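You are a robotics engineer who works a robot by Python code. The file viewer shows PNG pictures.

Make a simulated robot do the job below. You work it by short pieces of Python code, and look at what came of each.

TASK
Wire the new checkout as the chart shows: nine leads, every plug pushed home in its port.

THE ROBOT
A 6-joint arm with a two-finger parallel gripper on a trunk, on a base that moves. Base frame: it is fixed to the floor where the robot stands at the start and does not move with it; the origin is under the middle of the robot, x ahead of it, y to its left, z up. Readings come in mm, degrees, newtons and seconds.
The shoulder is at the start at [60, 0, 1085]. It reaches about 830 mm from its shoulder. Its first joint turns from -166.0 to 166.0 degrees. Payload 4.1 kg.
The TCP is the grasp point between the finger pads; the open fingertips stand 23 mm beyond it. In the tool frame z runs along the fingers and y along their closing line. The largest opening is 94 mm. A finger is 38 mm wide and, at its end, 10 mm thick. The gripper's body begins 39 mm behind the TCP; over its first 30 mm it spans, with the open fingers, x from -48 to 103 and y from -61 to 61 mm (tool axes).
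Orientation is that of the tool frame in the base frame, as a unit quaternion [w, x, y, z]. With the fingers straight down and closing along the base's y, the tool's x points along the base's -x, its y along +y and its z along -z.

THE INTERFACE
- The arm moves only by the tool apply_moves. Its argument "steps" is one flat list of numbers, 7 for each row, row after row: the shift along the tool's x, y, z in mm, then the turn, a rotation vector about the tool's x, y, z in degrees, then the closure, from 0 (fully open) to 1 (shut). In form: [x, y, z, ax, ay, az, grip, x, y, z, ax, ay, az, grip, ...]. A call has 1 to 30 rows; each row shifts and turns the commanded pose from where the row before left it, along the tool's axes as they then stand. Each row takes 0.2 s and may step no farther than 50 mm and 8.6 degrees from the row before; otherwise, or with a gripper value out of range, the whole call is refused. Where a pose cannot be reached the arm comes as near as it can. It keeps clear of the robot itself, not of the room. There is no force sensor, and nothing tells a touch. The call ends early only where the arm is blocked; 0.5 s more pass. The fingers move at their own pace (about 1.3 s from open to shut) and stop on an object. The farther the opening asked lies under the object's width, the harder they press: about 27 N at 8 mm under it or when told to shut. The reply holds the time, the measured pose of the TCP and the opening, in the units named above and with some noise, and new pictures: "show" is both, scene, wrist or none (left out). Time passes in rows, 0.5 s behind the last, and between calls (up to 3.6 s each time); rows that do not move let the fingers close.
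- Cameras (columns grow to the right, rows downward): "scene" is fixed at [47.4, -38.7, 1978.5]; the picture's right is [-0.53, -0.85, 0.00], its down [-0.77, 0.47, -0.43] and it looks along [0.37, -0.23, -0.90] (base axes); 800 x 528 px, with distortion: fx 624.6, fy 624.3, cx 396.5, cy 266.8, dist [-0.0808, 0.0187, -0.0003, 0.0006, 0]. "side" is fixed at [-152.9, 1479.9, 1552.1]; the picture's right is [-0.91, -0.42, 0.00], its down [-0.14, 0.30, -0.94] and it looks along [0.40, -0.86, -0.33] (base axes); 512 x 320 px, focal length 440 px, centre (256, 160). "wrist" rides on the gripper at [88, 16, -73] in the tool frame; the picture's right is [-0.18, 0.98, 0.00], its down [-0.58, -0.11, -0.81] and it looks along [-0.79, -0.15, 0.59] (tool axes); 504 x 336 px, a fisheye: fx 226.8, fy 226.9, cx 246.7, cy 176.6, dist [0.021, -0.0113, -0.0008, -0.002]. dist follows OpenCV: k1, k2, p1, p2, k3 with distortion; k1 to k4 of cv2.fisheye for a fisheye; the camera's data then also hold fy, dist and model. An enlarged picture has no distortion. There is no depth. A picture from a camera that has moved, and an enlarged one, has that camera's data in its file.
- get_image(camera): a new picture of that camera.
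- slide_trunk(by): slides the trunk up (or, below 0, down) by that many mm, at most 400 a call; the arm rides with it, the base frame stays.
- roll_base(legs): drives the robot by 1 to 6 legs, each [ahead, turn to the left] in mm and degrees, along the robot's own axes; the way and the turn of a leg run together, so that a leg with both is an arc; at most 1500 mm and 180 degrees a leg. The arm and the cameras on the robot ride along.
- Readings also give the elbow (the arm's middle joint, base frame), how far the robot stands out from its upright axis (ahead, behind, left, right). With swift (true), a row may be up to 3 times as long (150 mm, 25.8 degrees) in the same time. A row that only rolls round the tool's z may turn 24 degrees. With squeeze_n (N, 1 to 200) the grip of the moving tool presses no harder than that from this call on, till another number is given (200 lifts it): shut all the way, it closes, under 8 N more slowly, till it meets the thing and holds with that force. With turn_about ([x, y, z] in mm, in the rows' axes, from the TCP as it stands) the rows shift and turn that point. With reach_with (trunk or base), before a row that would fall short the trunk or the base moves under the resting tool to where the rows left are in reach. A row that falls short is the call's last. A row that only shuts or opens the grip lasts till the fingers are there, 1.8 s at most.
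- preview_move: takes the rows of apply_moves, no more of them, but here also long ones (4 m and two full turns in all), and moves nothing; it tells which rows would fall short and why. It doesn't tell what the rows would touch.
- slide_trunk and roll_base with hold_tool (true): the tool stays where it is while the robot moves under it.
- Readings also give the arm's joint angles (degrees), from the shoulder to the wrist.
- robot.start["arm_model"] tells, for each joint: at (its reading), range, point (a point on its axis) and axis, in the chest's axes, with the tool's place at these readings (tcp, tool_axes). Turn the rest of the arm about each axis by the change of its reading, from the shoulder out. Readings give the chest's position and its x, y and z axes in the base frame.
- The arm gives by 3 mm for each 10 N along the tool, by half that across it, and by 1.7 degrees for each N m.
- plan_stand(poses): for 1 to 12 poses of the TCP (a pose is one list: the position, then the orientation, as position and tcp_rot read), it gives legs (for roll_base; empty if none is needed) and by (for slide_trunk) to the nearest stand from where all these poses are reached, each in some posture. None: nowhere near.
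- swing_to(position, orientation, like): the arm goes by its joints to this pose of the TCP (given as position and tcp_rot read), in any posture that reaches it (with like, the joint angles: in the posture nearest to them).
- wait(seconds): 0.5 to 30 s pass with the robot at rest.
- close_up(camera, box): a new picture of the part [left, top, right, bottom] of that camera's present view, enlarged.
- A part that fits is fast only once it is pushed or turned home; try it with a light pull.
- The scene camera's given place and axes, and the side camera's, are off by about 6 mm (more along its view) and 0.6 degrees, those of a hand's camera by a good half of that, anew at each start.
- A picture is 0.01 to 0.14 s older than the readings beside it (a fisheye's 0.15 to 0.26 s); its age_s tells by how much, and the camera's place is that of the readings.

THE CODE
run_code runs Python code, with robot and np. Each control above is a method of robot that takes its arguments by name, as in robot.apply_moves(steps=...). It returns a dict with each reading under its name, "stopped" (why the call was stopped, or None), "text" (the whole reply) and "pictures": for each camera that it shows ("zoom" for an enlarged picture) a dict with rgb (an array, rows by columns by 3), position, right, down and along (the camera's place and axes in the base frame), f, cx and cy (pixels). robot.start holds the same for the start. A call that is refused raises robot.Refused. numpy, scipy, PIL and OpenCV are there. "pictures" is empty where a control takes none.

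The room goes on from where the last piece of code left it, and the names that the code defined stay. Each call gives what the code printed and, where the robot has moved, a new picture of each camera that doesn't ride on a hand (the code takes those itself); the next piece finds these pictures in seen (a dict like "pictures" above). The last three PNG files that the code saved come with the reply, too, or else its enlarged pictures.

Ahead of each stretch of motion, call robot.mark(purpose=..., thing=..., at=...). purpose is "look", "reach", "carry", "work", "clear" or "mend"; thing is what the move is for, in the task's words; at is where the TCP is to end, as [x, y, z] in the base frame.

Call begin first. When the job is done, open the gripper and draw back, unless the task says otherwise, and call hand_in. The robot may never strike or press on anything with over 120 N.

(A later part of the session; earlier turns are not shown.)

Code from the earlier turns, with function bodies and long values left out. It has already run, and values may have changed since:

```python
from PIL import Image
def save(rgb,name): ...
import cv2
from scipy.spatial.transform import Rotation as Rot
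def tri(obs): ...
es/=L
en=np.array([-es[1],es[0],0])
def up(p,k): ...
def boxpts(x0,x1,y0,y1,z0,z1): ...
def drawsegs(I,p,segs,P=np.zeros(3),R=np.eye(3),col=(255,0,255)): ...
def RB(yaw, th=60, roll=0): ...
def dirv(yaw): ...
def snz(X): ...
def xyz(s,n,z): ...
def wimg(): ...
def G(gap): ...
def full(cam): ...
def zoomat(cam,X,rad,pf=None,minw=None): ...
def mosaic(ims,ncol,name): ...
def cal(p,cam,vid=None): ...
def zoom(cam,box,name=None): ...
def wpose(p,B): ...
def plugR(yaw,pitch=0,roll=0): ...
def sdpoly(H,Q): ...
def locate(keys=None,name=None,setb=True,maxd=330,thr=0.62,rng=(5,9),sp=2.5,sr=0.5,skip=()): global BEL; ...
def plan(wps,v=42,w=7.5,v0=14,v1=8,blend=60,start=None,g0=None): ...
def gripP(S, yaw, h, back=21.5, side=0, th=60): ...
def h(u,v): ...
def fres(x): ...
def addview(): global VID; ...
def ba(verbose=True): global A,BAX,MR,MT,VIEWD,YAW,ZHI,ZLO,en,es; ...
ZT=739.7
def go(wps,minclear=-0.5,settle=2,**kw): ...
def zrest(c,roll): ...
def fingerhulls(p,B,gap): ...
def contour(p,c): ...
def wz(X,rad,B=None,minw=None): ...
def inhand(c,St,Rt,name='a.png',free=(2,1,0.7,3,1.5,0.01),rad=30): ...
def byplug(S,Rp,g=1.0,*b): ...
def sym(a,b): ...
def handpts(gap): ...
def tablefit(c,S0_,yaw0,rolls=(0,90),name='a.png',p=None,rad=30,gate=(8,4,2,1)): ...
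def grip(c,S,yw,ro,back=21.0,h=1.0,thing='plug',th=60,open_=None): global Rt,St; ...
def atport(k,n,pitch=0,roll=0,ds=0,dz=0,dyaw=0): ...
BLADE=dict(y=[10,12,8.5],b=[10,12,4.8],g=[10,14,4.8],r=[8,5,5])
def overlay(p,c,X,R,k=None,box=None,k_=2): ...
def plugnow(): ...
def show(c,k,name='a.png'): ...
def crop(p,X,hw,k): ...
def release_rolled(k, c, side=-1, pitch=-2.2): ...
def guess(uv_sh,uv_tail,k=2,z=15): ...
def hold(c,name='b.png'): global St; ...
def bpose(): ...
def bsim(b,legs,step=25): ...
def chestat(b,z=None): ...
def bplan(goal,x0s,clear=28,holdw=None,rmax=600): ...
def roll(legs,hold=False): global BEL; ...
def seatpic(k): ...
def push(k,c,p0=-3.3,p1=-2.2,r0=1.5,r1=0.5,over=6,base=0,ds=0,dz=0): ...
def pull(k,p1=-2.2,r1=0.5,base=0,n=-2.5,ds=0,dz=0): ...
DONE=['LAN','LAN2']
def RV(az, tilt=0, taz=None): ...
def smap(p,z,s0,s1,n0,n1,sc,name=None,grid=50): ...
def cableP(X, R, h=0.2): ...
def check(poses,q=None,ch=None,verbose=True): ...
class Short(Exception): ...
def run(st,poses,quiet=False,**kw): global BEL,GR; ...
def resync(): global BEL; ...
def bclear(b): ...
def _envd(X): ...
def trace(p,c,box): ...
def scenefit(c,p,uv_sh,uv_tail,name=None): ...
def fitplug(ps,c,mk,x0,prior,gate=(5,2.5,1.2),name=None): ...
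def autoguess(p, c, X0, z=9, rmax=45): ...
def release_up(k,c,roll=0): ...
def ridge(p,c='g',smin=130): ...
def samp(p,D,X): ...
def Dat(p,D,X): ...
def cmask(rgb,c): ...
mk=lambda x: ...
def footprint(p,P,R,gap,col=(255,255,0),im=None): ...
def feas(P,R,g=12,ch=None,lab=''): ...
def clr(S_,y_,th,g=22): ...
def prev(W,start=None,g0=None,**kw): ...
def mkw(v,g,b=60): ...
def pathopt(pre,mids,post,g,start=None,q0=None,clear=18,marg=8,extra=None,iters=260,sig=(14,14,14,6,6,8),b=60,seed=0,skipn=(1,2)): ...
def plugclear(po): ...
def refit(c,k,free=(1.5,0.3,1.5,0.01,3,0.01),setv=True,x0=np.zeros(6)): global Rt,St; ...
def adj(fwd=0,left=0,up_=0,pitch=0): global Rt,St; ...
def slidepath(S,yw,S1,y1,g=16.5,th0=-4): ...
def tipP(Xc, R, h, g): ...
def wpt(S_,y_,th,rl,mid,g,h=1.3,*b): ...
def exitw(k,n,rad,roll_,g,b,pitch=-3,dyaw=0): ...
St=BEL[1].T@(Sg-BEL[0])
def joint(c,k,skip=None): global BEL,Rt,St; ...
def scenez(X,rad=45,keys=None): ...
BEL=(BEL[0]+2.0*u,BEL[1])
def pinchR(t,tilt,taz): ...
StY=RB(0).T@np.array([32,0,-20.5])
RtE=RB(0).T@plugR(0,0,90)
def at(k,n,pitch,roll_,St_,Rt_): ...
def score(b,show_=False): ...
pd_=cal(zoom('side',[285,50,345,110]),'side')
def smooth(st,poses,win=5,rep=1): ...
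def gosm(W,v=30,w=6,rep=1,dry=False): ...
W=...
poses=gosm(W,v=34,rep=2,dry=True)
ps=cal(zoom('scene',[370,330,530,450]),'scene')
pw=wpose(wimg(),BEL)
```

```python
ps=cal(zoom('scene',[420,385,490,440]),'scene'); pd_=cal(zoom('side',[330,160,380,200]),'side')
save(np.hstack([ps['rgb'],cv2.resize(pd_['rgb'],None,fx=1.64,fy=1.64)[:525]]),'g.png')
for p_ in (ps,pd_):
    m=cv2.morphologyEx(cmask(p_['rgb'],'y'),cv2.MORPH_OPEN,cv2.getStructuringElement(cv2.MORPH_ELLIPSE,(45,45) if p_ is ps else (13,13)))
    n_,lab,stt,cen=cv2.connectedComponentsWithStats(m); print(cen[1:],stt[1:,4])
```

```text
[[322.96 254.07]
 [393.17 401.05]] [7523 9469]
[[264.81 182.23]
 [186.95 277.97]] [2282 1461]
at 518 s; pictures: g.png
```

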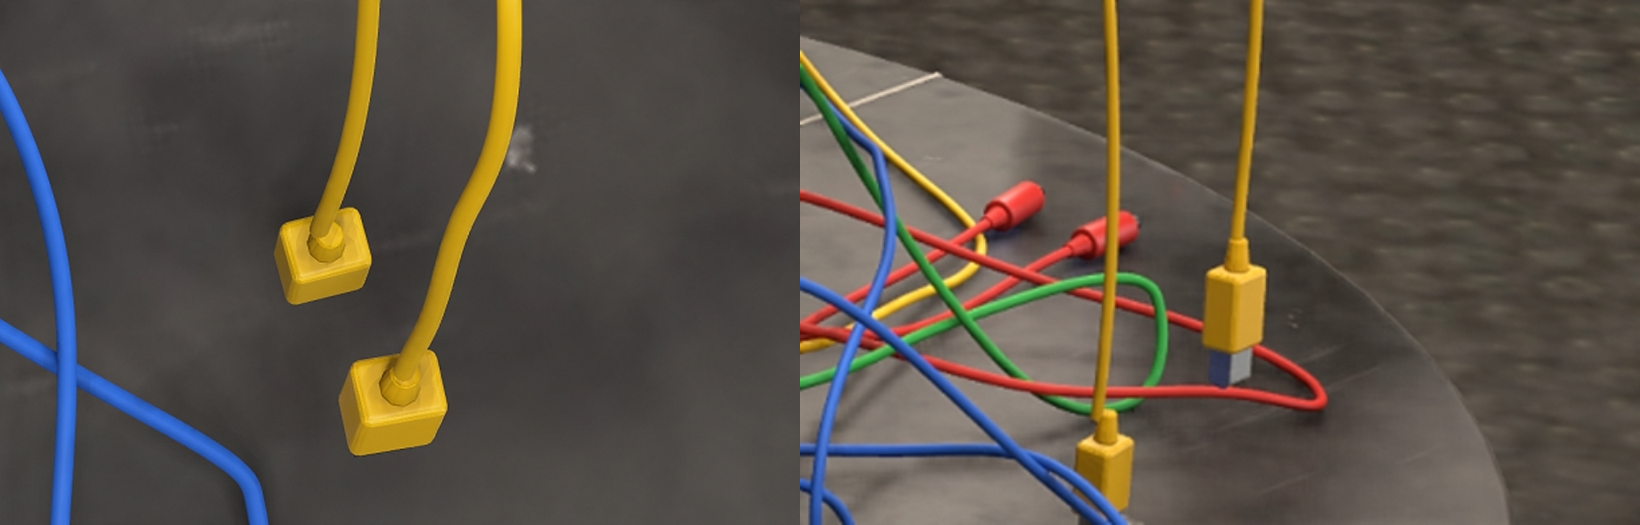

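```python
for nm,a_,b_ in (('long',(323,254),(187,289)),('short',(393,401),(265,187))):
    X,r_=tri([(ps,*a_),(pd_,*b_)]); print(nm,snz(X),r_)
print(snz(BEL[0]))
```

```text
long [ 139.69 -185.04  785.66] [2.9, 2.9]
short [ 110.07 -218.63  858.39] [2.5, 2.5]
[ 150. -178. 1095.]
at 518 s; pictures: none, as the robot has not moved
```

```python
resync()
ps=cal(zoom('scene',[425,325,525,391]),'scene'); pd_=cal(zoom('side',[325,100,385,140]),'side')
ims=[]
for p_ in (ps,up(pd_,2)):
    I=Image.fromarray(p_['rgb']); 
    for sy in(-1,1): drawsegs(I,p_,boxpts(-19,19,min(sy*1.5,sy*11.5),max(sy*1.5,sy*11.5),-39,23),BEL[0],BEL[1],(255,0,255))
    drawsegs(I,p_,boxpts(-26.5,26.5,-48,48,-95,-39),BEL[0],BEL[1],(0,255,255)); ims.append(np.array(I))
mosaic([ims[0],ims[1][:, 100:1000]],2,'g.png')
```

```text
at 521 s; pictures: g.png
```

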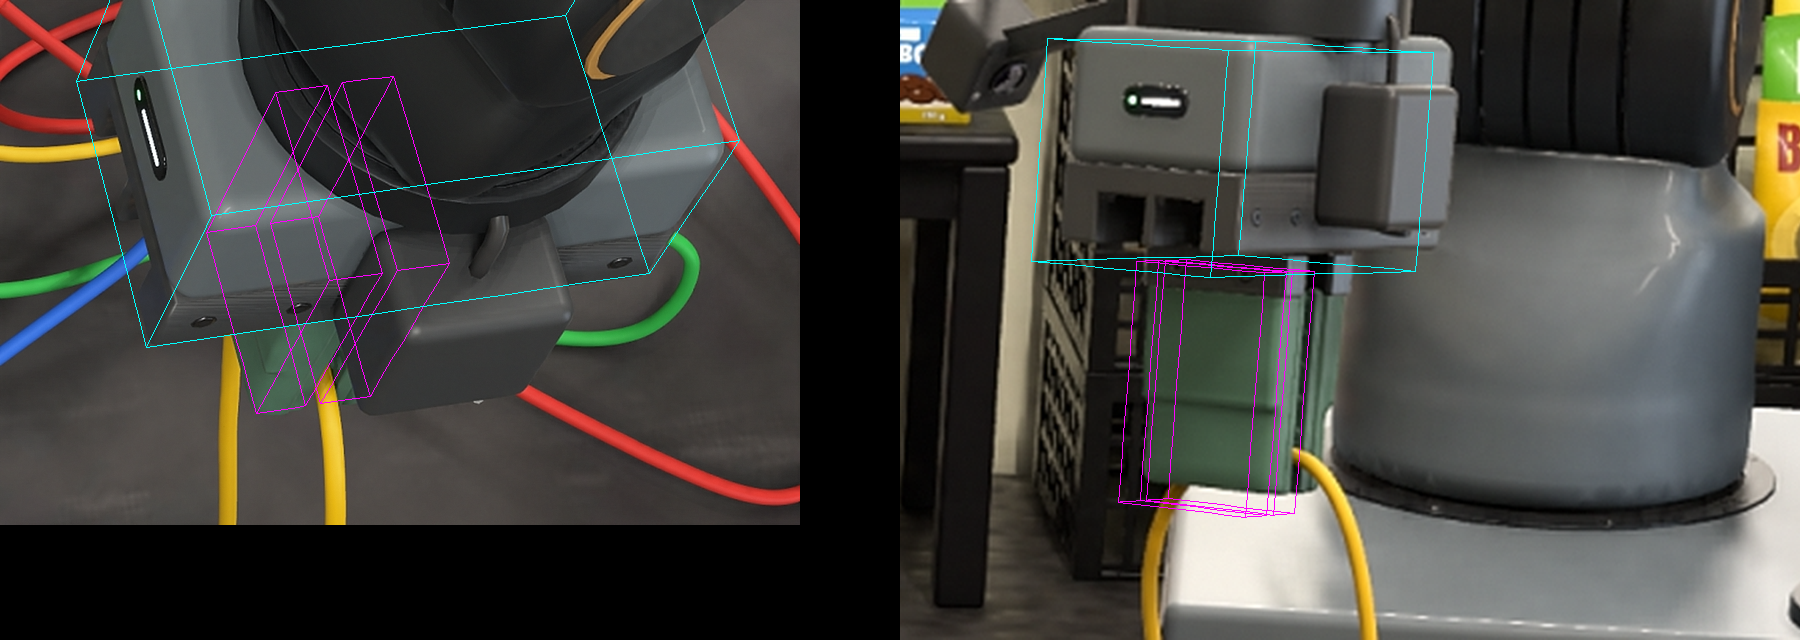

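```python
W=[(xyz(160,-146,1092),RV(-20,10,100),1.0,8),(xyz(166,-149,1070),RV(-20,10,100),1.0,10),(xyz(245,-200,1005),RV(-15,6,100),1.0,50),(xyz(345,-250,900),RV(-5,0,100),1.0,50),(xyz(410,-264,792),RV(3),1.0)]
robot.mark(purpose='carry',thing='second yellow lead, laid in front of the rack',at=list(W[-1][0]))
st,poses=plan(W[:2],v=6,w=3,v0=6,v1=6); st2,p2=plan(W[2:],v=17,w=4,v0=7,v1=8,start=W[1][:2]); poses=smooth(st,poses+p2,5,1)
qs,worst,mar,e=check(poses); assert mar>2 and min(t[0] for t in worst.values())>10
run(st,poses+[poses[-1]])
m=smap(cal(zoom('scene',[380,290,600,480]),'scene'),ZT+8,50,520,-340,-80,2.8,'g.png'); save(wimg()['rgb'],'w.png')
```

```text
rows 38 clear {'table': (29.3, 37, 0)} ikerr 0.0 margin [ 80.  69.  24. 162.  40.  85.] maxstep [1. 2. 5. 0. 3. 1.] end [-84.  43. 123.   0.  14. -87.]
aim [ 235.42 -543.52  792.  ] off [-0.85  0.55  2.96] rot 0.54 gap 3.1 q [-83.6  42.5 123.4   0.9  13.9 -87.5] t 529.3
at 529 s; pictures: scene, side, g.png, w.png
```

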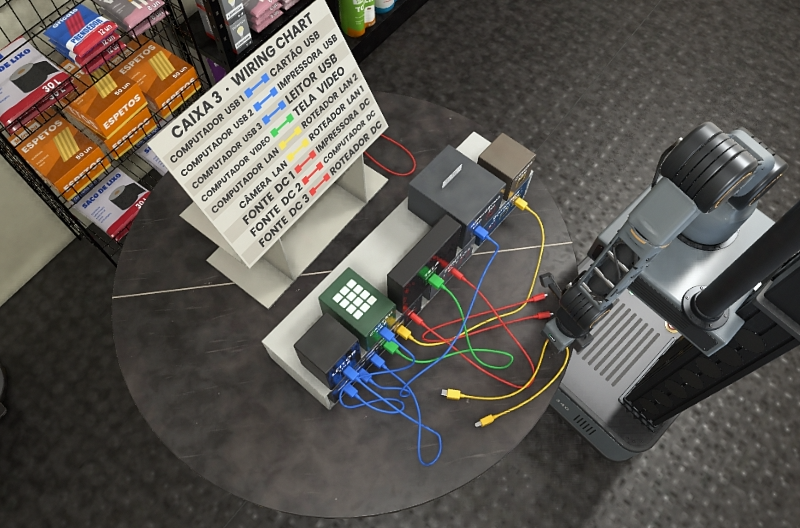

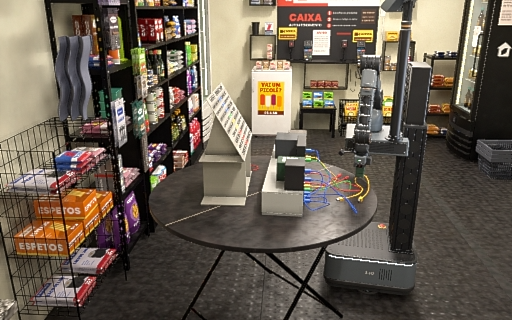

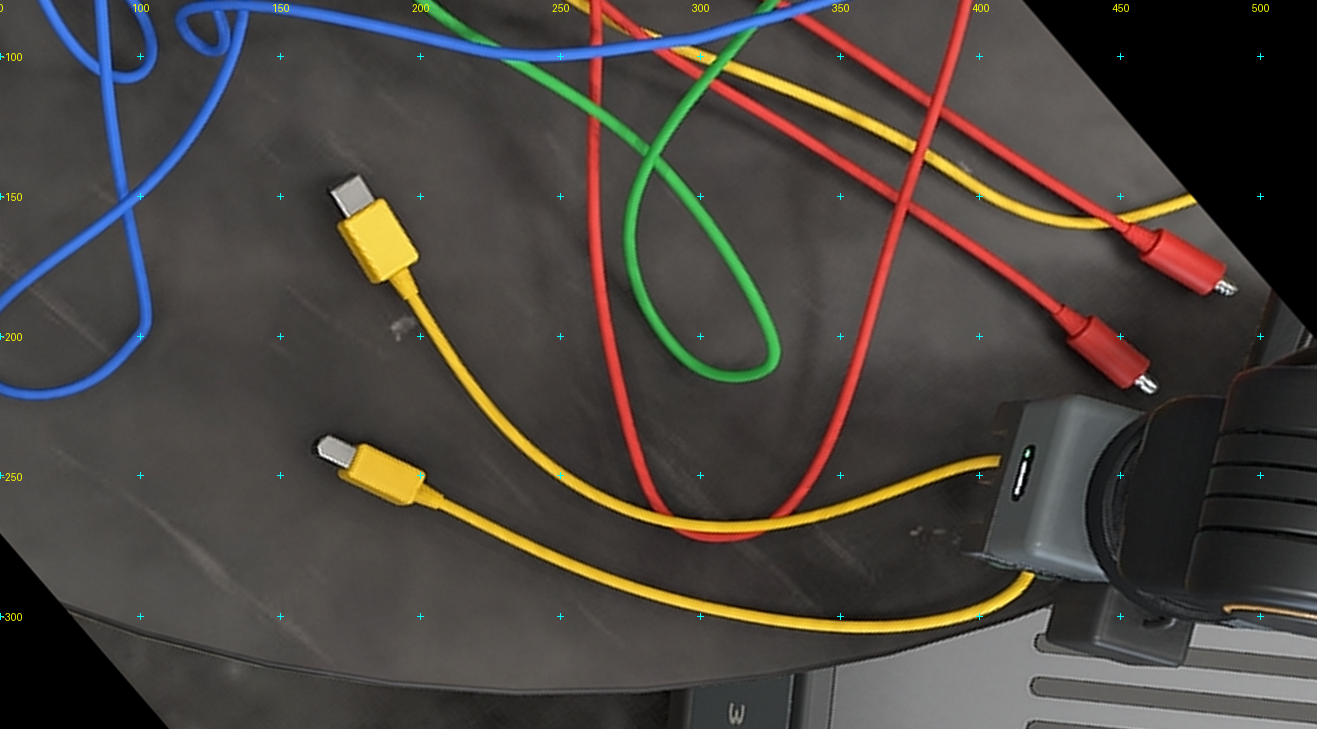

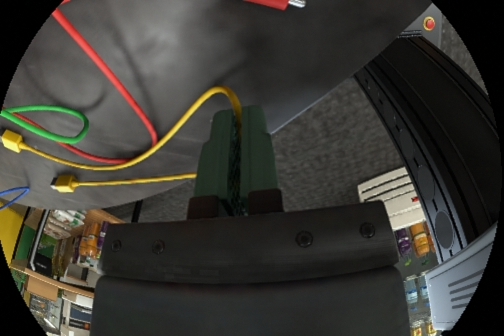

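```python
StF=RB(0).T@np.array([31.5,0,-22.5]); RtF=RB(0).T@plugR(0,0,0)
for k_ in('LAN1','CAMERA'):
    for n_ in(-45,-19,0):
        feas(*at(k_,n_,0,0,StF,RtF),18,lab='%s upright %d'%(k_,n_)); feas(*at(k_,n_,-3 if k_=='LAN1' else 0,2,StY,RtE),12,lab='%s rolled %d'%(k_,n_))
feas(gripP(xyz(180,-155,746),48,1,21),RB(48),28,lab='long')
for y_ in(83,78): feas(gripP(xyz(175,-243,748),y_,1,21),RB(y_),24,lab='short')
```

```text
LAN1 upright -45 [ -66.   55.  141. -126.   69.   15.] margin 6 {'table': 43.9, 'self': -39.7}
LAN1 rolled -45 [-76.  73. 112. -80.  86. -85.] margin 29 {'table': 6.4}
LAN1 upright -19 [ -60.   55.  139. -130.   68.   12.] margin 8 {'table': 43.9, 'rack': 21.1, 'self': -37.2}
LAN1 rolled -19 [-71.  73. 110. -84.  86. -87.] margin 29 {'table': 6.4, 'rack': 20.7}
LAN1 upright 0 [ -57.   54.  137. -133.   68.   10.] margin 10 {'table': 43.9, 'rack': 2.1, 'self': -28.1}
LAN1 rolled 0 [-68.  73. 109. -87.  86. -88.] margin 29 {'table': 6.4, 'rack': 1.7}
CAMERA upright -45 [ -60.   32.  156. -128.   65.    7.] margin -9 {'self': 4.3}
CAMERA rolled -45 [-73.  57. 129. -82.  88. -82.] margin 18 {'self': 18.2}
CAMERA upright -19 [ -54.   32.  153. -133.   63.    4.] margin -6 {'rack': 21.1, 'self': 13.0}
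CAMERA rolled -19 [-69.  57. 127. -87.  89. -84.] margin 20 {'rack': 21.6, 'self': 30.0}
CAMERA upright 0 [ -50.   32.  151. -136.   62.    2.] margin -4 {'rack': 2.1, 'self': 18.3}
CAMERA rolled 0 [-65.  57. 126. -90.  89. -85.] margin 21 {'rack': 2.6, 'self': 36.7}
long [ -93.   72.   83. -106.   49.  -28.] margin 46 {'table': 1.0}
short [ -93.   66.  100. -153.   48.   -7.] margin 11 {'table': 1.0}
short [ -95.   67.   98. -145.   47.  -10.] margin 19 {'table': 1.0}
at 529 s; pictures: none, as the robot has not moved
```

```python
resync()
go([(xyz(414,-256,782),RV(3),1.0)],v=6,v0=4,v1=3,settle=0)
robot.mark(purpose='clear',thing='let go of the yellow loop',at=list(xyz(395,-256,835)))
run(BEL,[(BEL[0],BEL[1],G(24))]*2,quiet=True)
go([(xyz(412,-256,812),RV(5),G(24),15),(xyz(390,-256,840),RV(14,8,50),G(24))],v=18,v0=8,v1=8,settle=1)
m=smap(cal(zoom('scene',[380,290,600,480]),'scene'),ZT+8,50,520,-340,-80,2.8,'g.png'); save(cv2.resize(zoom('side',[325,175,380,210])['rgb'],None,fx=2,fy=2),'h.png')
```

```text
rows 4 clear {'table': (19.3, 3, 0)} ikerr 0.0 margin [ 81.  73.  24. 163. 101.  84.] maxstep [0. 1. 0. 0. 0. 0.] end [-82.  45. 123.   0.  12. -88.]
aim [ 244.26 -544.88  782.  ] off [ 0.97 -1.33 -0.27] rot 0.37 gap 3.1 q [-82.3  44.8 123.   -0.7  12.5 -87.7] t 530.3
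rows 5 clear {'table': (29.6, 0, 0)} ikerr 0.0 margin [ 78.  75.  22. 142.  99.  83.] maxstep [1. 3. 1. 8. 2. 6.] end [-86.  35. 125. -22.  16. -75.]
aim [ 236.9  -522.03  840.  ] off [0.76 0.49 0.78] rot 0.46 gap 24.2 q [-85.9  34.9 124.9 -23.   16.  -74.2] t 533.1
at 533 s; pictures: scene, side, g.png, h.png
```

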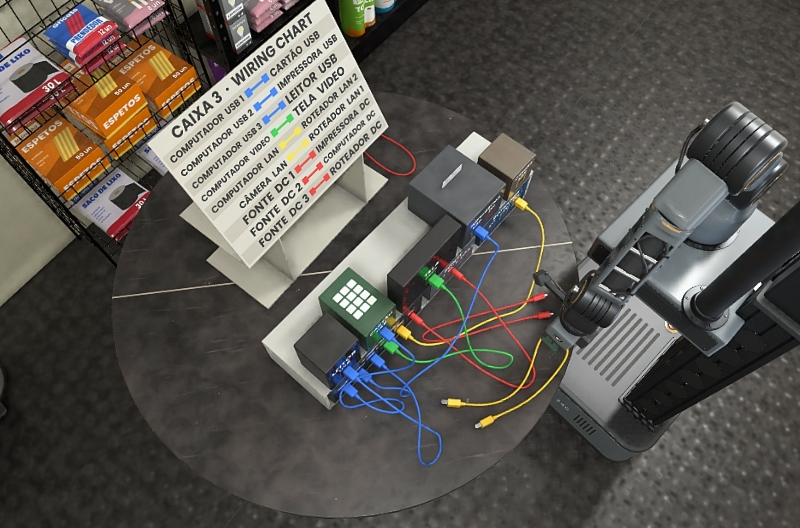

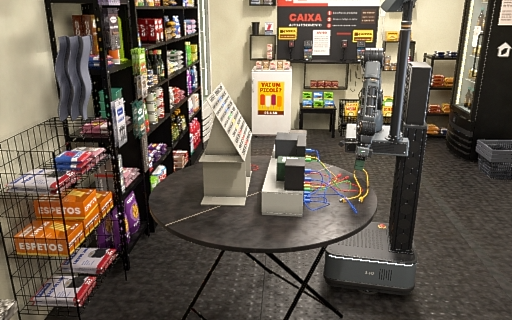

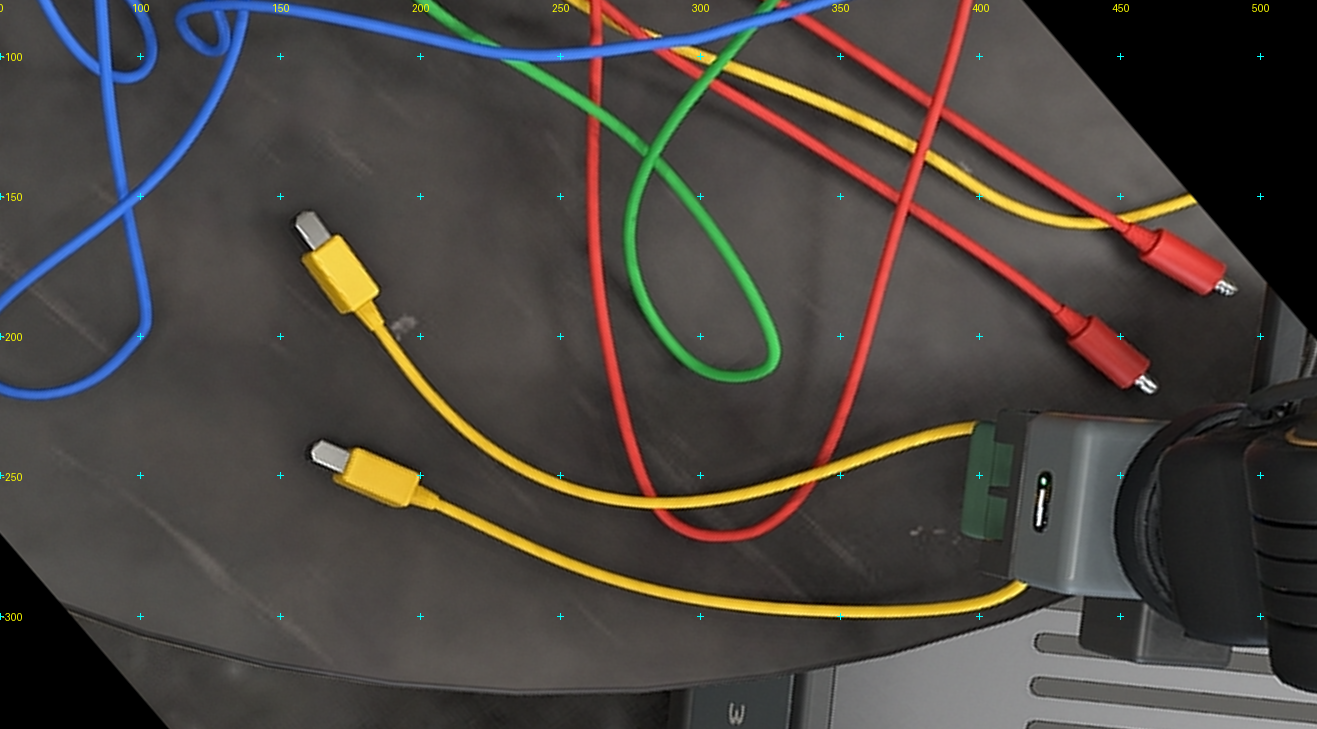

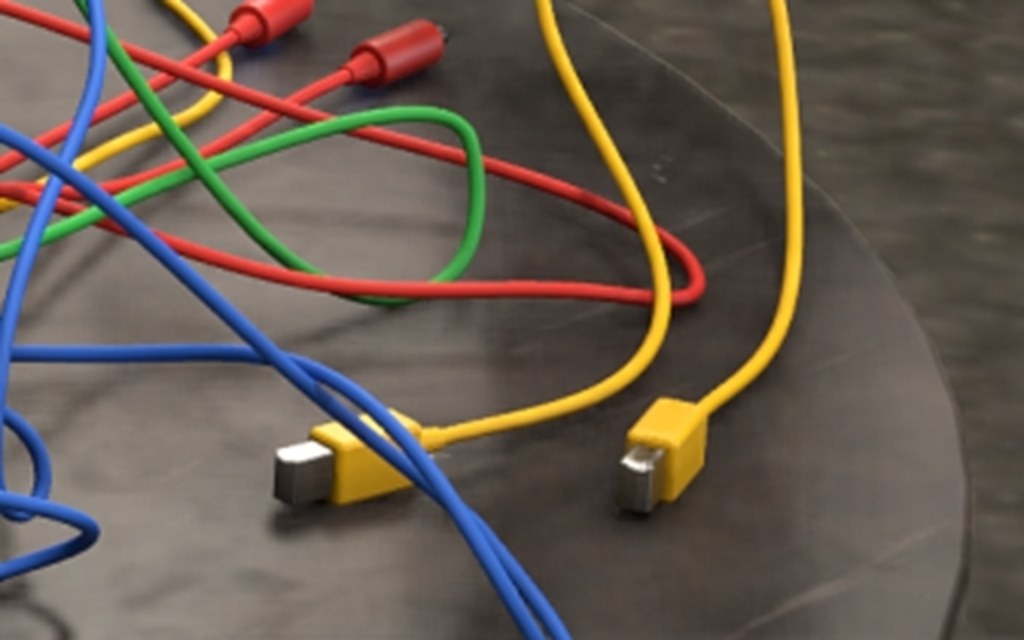

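```python
save(wimg()['rgb'],'w.png'); save(cv2.resize(zoom('side',[330,150,390,205])['rgb'],None,fx=2,fy=2),'h.png')
```

```text
at 533 s; pictures: w.png, h.png
```

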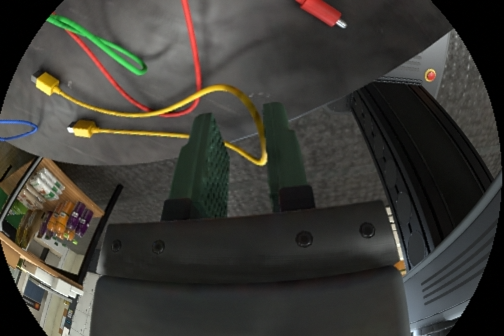

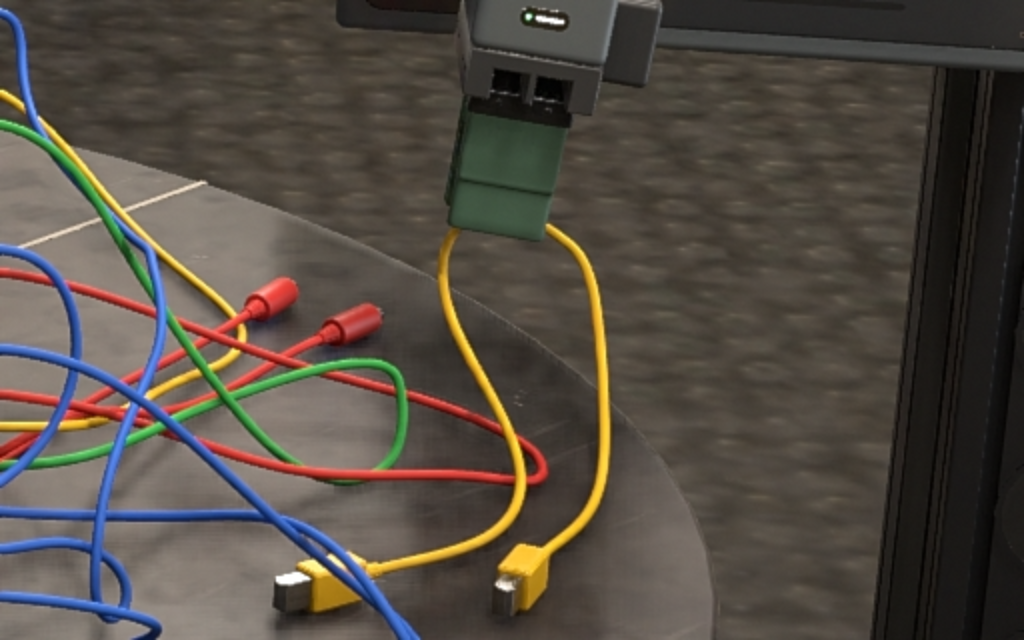

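```python
S=xyz(164,-168,ZT+8.5); yw=52; Ph=gripP(S,yw,45,21)
W=[(xyz(402,-256,862),RV(16,8,50),G(28),12),(xyz(385,-250,905),RV(24,14,45),G(28),25),(xyz(260,-215,890),RB(45,45),G(28),50),(Ph,RB(yw),G(28))]
_=prev(W,v=30,w=7,v0=8)
robot.mark(purpose='reach',thing='plug of the second yellow lead',at=list(Ph))
go(W,v=30,w=7,v0=8)
resync(); B_=locate(rng=(9,14),skip=DONE,maxd=520,setb=False,name='b.png')
save(wimg()['rgb'],'w.png'); S,yw,ro=tablefit('y',S,yw,rad=40); print(snz(S),yw,ro)
```

```text
rows 13 clear {'table': (45.0, 12, 0)} ikerr 0.0 margin [70. 53. 19. 57. 68. 94.] maxstep [ 2.  6.  5. 12.  4.  8.] end [ -94.   65.   86. -107.   47.  -31.]
every row is in reach
rows 13 clear {'table': (45.0, 12, 0)} ikerr 0.0 margin [70. 53. 19. 57. 68. 94.] maxstep [ 2.  6.  5. 12.  4.  8.] end [ -94.   65.   86. -107.   47.  -31.]
aim [ 232.   -304.69  812.65] off [-0.94 -0.71 -1.6 ] rot 0.29 gap 28.2 q [ -93.7   65.5   86.5 -106.9   46.9  -31.4] t 536.2
too few ports 0
roll 0 [ 249.19 -279.24   66.3 ] err 0.39 220
roll 90 [ 246.9  -279.52   69.39] err 0.15 319
[ 162.24 -172.1   748.2 ] 69.39206985162639 90
at 536 s; pictures: scene, side, b.png, w.png, a.png
```

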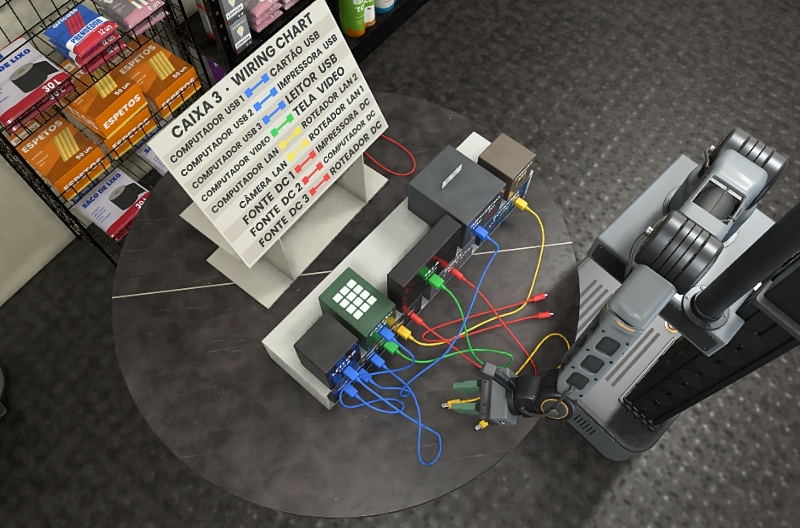

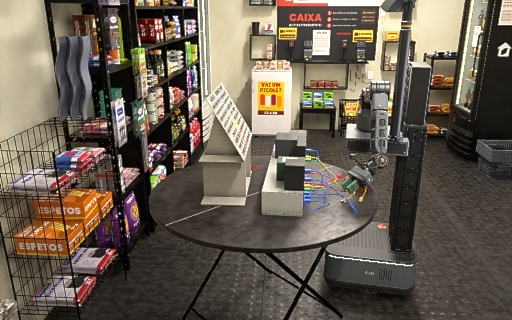

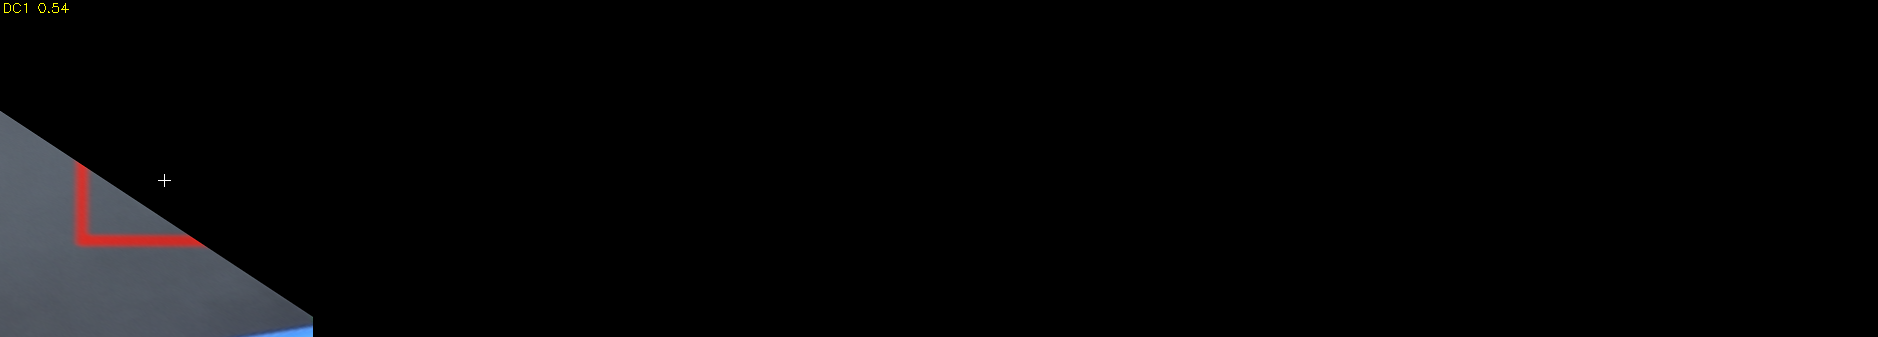

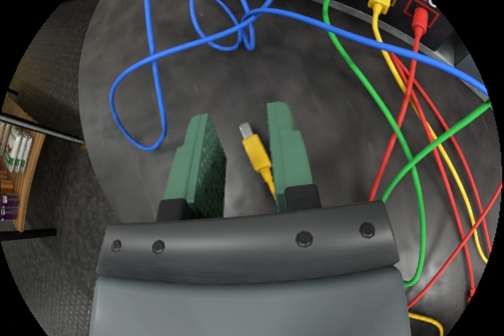

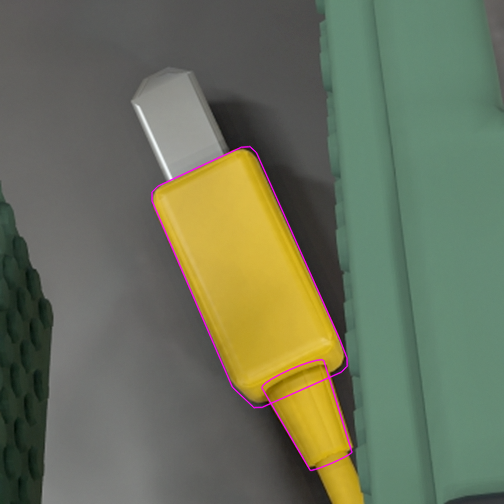

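```python
yg=yw-3; Sg=S-14*dirv(yw)+14*dirv(yg)
grip('y',Sg,yg,90,back=21.8,h=1.0,thing='plug of the second yellow lead',open_=23)
hold('y'); St[1]=0; adj(0.4,0,-0.7,0.3); print(St,BLADE)
k='LAN1'
W=[(BEL[0]+[0,0,70]+10*es,BEL[1],1.0,30),
   byplug(xyz(400,-150,885),plugR(38,-6,50),1.0,70),
   byplug(*atport(k,-62,-5,10,dz=24,ds=-8,dyaw=0),1.0,25),
   byplug(*atport(k,-19,-4.2,2.2))]
_=prev(W,v=32,w=7,v0=8,v1=4)
st,poses=plan(W,v=32,w=7,v0=8,v1=4); print(np.round([snz(p_+r_@[93,17,-75]) for p_,r_,g_ in poses[-9:]]))
```

```text
rows 5 clear {'table': (1.0, 4, 0)} ikerr 0.0 margin [ 72.  48.  55.  31.  70. 146.] maxstep [ 2.  1.  3. 13.  1.  6.] end [ -90.   70.   90. -133.   44.  -17.]
aim [ 234.67 -309.32  768.65] off [0.66 0.61 0.59] rot 0.56 gap 23.1 q [ -90.2   69.5   89.9 -133.1   44.7  -17.8] t 537.5
aim [ 234.67 -309.32  768.65] off [0.59 0.67 0.69] rot 0.56 gap 11.9 q [ -90.2   69.5   89.9 -133.1   44.7  -17.8] t 538.7
in hand: fwd,left,up,yaw,pitch,roll [ 0.24 -0.17 -0.09 -0.   -0.    0.  ] err 0.21 213 shoulder [ 32.46  -0.17 -20.54]
[-1.97  0.   39.08] {'y': [13, 12, 8.5], 'b': [9.5, 12, 4.6], 'g': [9.5, 14, 4.6], 'r': [9.5, 5, 5]}
rows 19 clear {'table': (8.2, 18, 18), 'rack': (21.5, 18, 35), 'self': (44.0, 15, 51)} ikerr 0.0 margin [69. 46. 24. 31. 30. 85.] maxstep [4. 6. 5. 9. 4. 8.] end [-71.  72. 111. -84.  85. -87.]
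every row is in reach
[[ 354. -193.  980.]
 [ 366. -178.  959.]
 [ 379. -162.  936.]
 [ 393. -145.  911.]
 [ 408. -128.  886.]
 [ 423. -108.  859.]
 [ 428.  -88.  836.]
 [ 429.  -74.  822.]
 [ 430.  -68.  815.]]
at 539 s; pictures: scene, side, b.png
```

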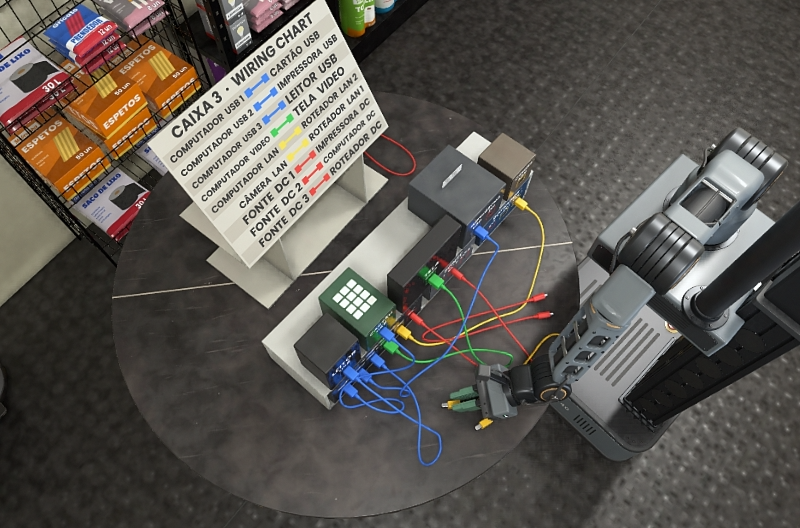

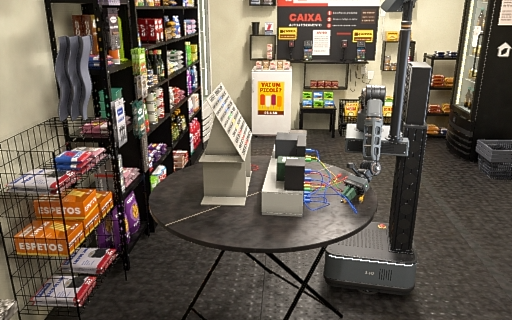

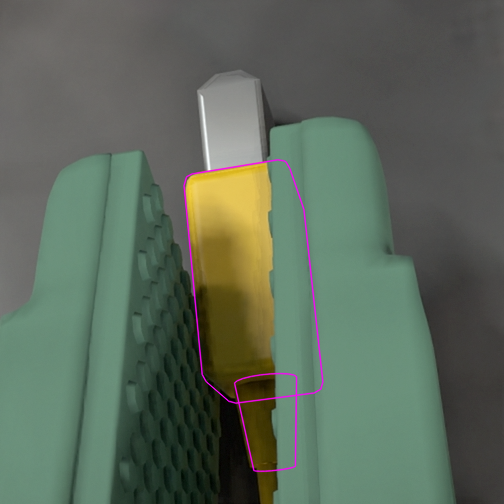

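```python
W[2]=byplug(*atport(k,-66,-5,7,dz=17,ds=-6),1.0,22)
robot.mark(purpose='carry',thing='yellow plug to ROTEADOR LAN1',at=list(W[-1][0]))
go(W,v=32,w=7,v0=8,v1=4)
locate(skip=DONE,rng=(10,16),name='b.png'); joint('y',k); show('y',k); save(zoom('scene',[420,190,620,400])['rgb'],'g.png')
```

```text
rows 19 clear {'table': (8.2, 18, 18), 'rack': (21.5, 18, 35), 'self': (42.4, 15, 50)} ikerr 0.0 margin [69. 46. 24. 31. 30. 85.] maxstep [4. 6. 5. 9. 4. 8.] end [-71.  72. 111. -84.  85. -87.]
aim [ 479.65 -608.85  792.59] off [1.95 0.37 2.45] rot 0.50 gap 11.9 q [-71.4  72.  110.7 -83.9  85.4 -87.4] t 543.1
locate 4 shift s,n,z [-1.74  0.12  1.94] rot [-0.18 -0.57 -0.26] res 0.04 0.06 sd [0.18 0.16 0.17]
joint ['RDC', 'LAN1', 'IDC', 'CAMERA'] hand s,n,z [ 0.03  0.07 -0.05] plug fwd,left,up,pitch [ 0.08 -0.29  0.22  0.18] 207 76 St [ 32.94  -0.29 -21.02]
shoulder from port s,n,z [ -1.75 -18.77   2.96] scene reg [[0.8, 2.1], [0.8, 2.3]]
at 543 s; pictures: scene, side, b.png, a.png, g.png
```

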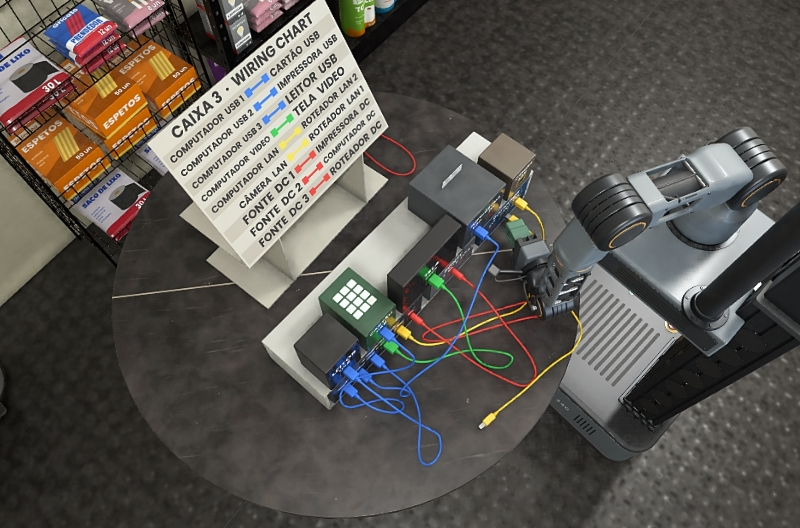

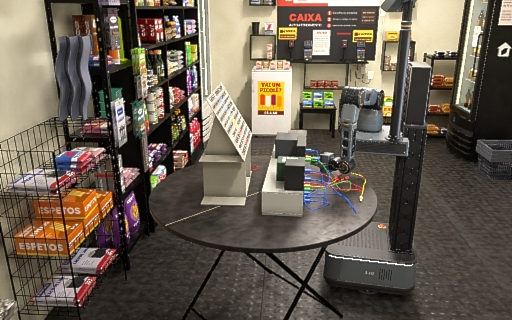

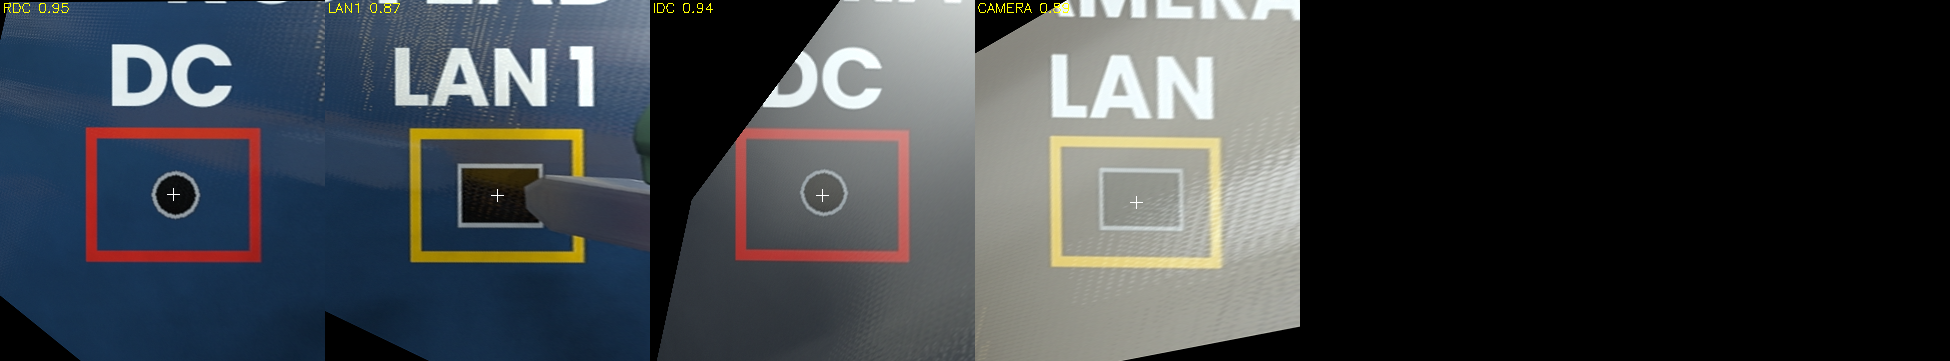

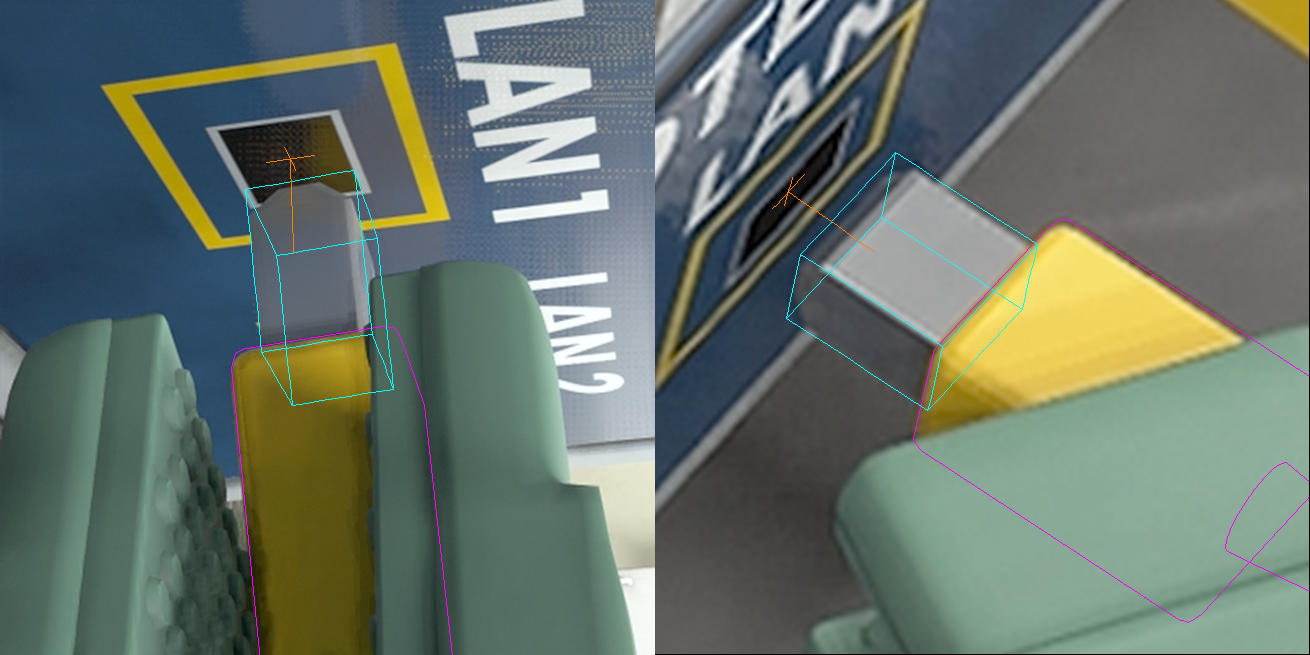

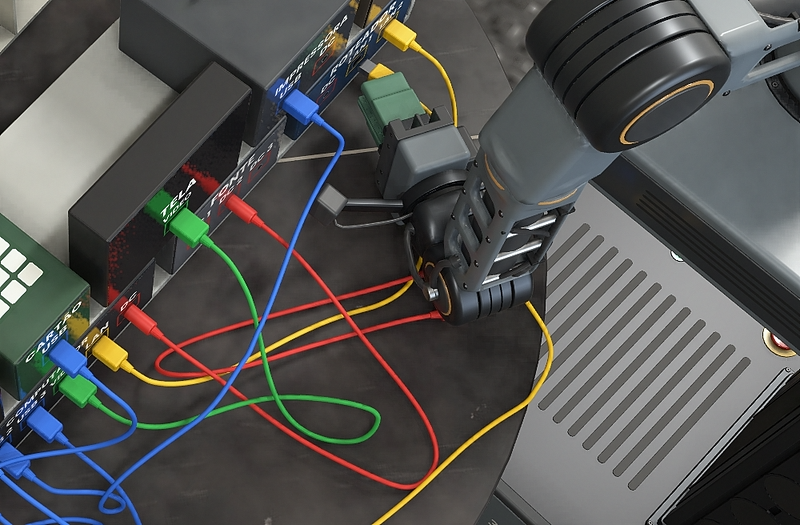

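```python
a,b=push(k,'y',p0=-3.7,p1=-2.4,r0=1.6,r1=0.7,over=6)
c_,d_=pull(k,p1=-2.4,r1=0.7,n=-3)
mosaic([a,b,c_,d_],2,'a.png')
pz=cal(zoomat('scene',xyz(185,-248,750),40,cal(full('scene'),'scene'),minw=88),'scene')
X0,y0=autoguess(pz,'y',xyz(190,-250,750)); S,yw,ro=tablefit('y',X0,y0,p=pz,gate=(5,3,1.5),name='b.png'); print(snz(S),yw,ro)
```

```text
rows 9 clear {'table': (4.3, 8, 18), 'rack': (-3.1, 8, 35)} ikerr 0.0 margin [93. 44. 37. 77. 27. 83.] maxstep [0. 0. 0. 0. 0. 0.] end [-68.  74. 107. -87.  88. -89.]
aim [ 503.33 -601.32  790.56] off [-4.6  -2.77  1.48] rot 0.40 gap 11.9 q [-68.3  73.6 108.1 -86.6  87.1 -89.1] t 545.4
lag s,n,z -1.4522746361274 -6.6053802985833325 0.531611642173857
rows 4 clear {'table': (4.3, 3, 18), 'rack': (-0.5, 0, 35)} ikerr 0.0 margin [95. 44. 39. 77. 28. 83.] maxstep [0. 0. 0. 0. 0. 0.] end [-69.  74. 108. -86.  87. -89.]
aim [ 494.77 -604.08  790.56] off [ 4.61 -0.1   0.82] rot 0.72 gap 11.9 q [-68.6  73.6 108.7 -87.1  87.3 -88.1] t 546.7
came back by -0.4145575592223325
roll 0 [ 176.81 -321.54  101.44] err 0.46 106
roll 90 [ 178.58 -320.37   98.27] err 0.48 136
[ 180.74 -251.7   746.2 ] 101.43830211109241 0
at 547 s; pictures: scene, side, a.png, b.png
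```

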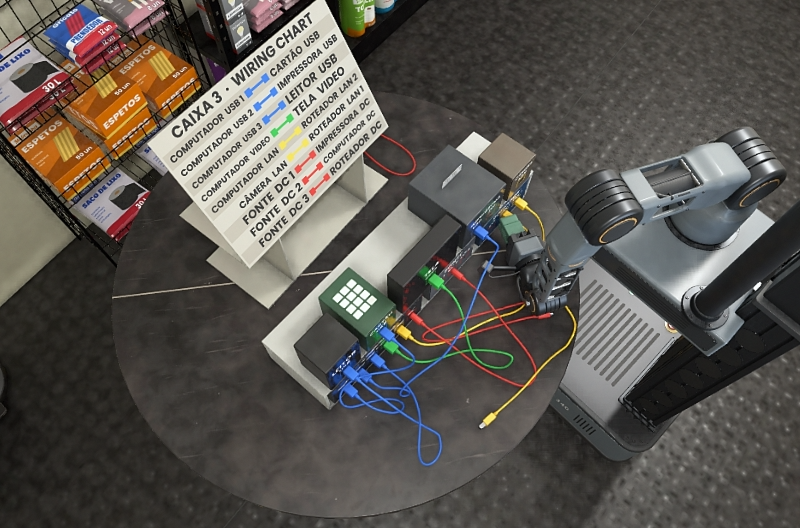

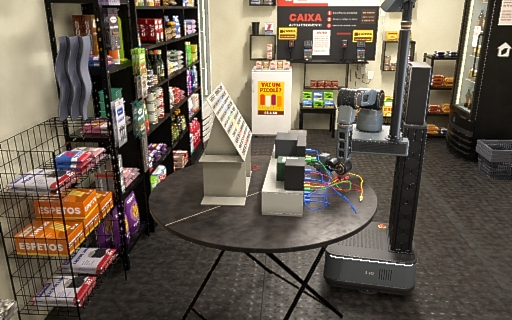

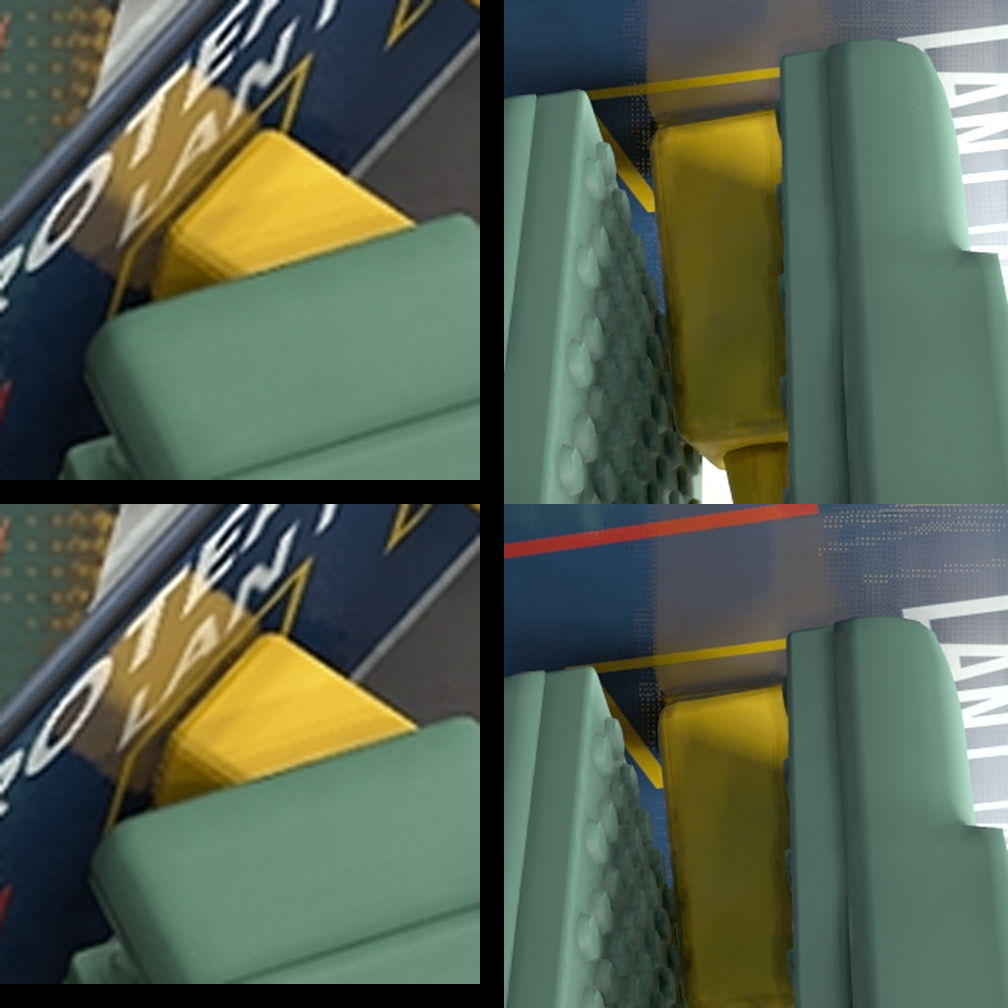

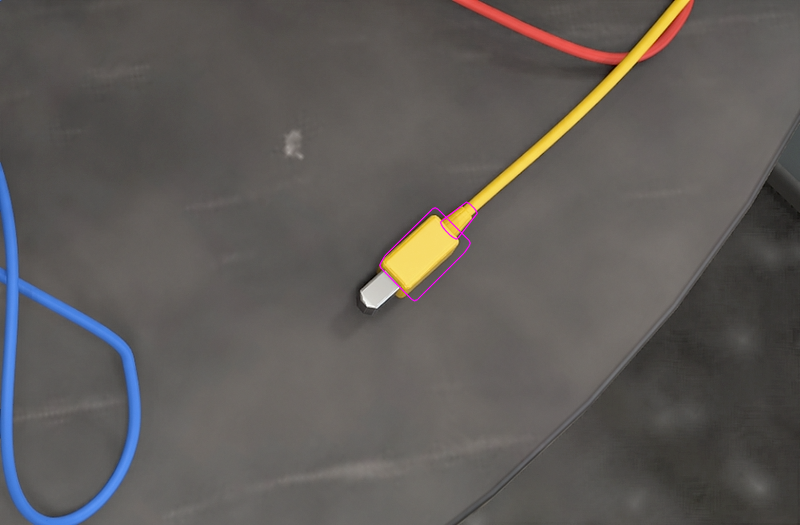

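```python
DONE.append('LAN1')
S=np.r_[178.6,-320.4,ZT+8.5]; yw=99
for d in(-8,-10,-12,-14): feas(gripP(S-14*dirv(yw)+14*dirv(yw+d),yw+d,1,21.5),RB(yw+d),24,lab=str(d))
yg=86; Ph=gripP(S-14*dirv(yw)+14*dirv(yg),yg,42,21.5)
P,R,_=byplug(*atport('LAN1',-1.2,-2.4,0.7))
pre=[(P-19*es-16*en+[0,0,4],R,G(22),8),(P-24*es-68*en+[0,0,24],Rot.from_rotvec(en*0.1).as_matrix()@R,G(22),25)]
W=pre+[(xyz(400,-195,885),RB(45,55,-35),G(26),70),(Ph+40*es+[0,0,25],RB(80,58),G(28),30),(Ph,RB(yg),G(28))]
_=prev(W,v=34,w=7,v0=7)
```

```text
-8 [ -91.   66.  103. -166.   49.   -3.] margin -2 {'table': 1.0}
-10 [ -92.   66.  103. -163.   49.   -4.] margin 1 {'table': 1.0}
-12 [ -92.   66.  103. -160.   49.   -5.] margin 4 {'table': 1.0}
-14 [ -93.   66.  102. -156.   49.   -6.] margin 8 {'table': 1.0}
rows 20 clear {'table': (6.5, 0, 18), 'rack': (13.7, 0, 35), 'self': (52.1, 2, 50)} ikerr 0.0 margin [66. 44. 22.  7. 28. 82.] maxstep [ 5.  4.  4. 10.  4.  8.] end [ -93.   59.  107. -157.   47.   -6.]
every row is in reach
at 547 s; pictures: scene, side
```

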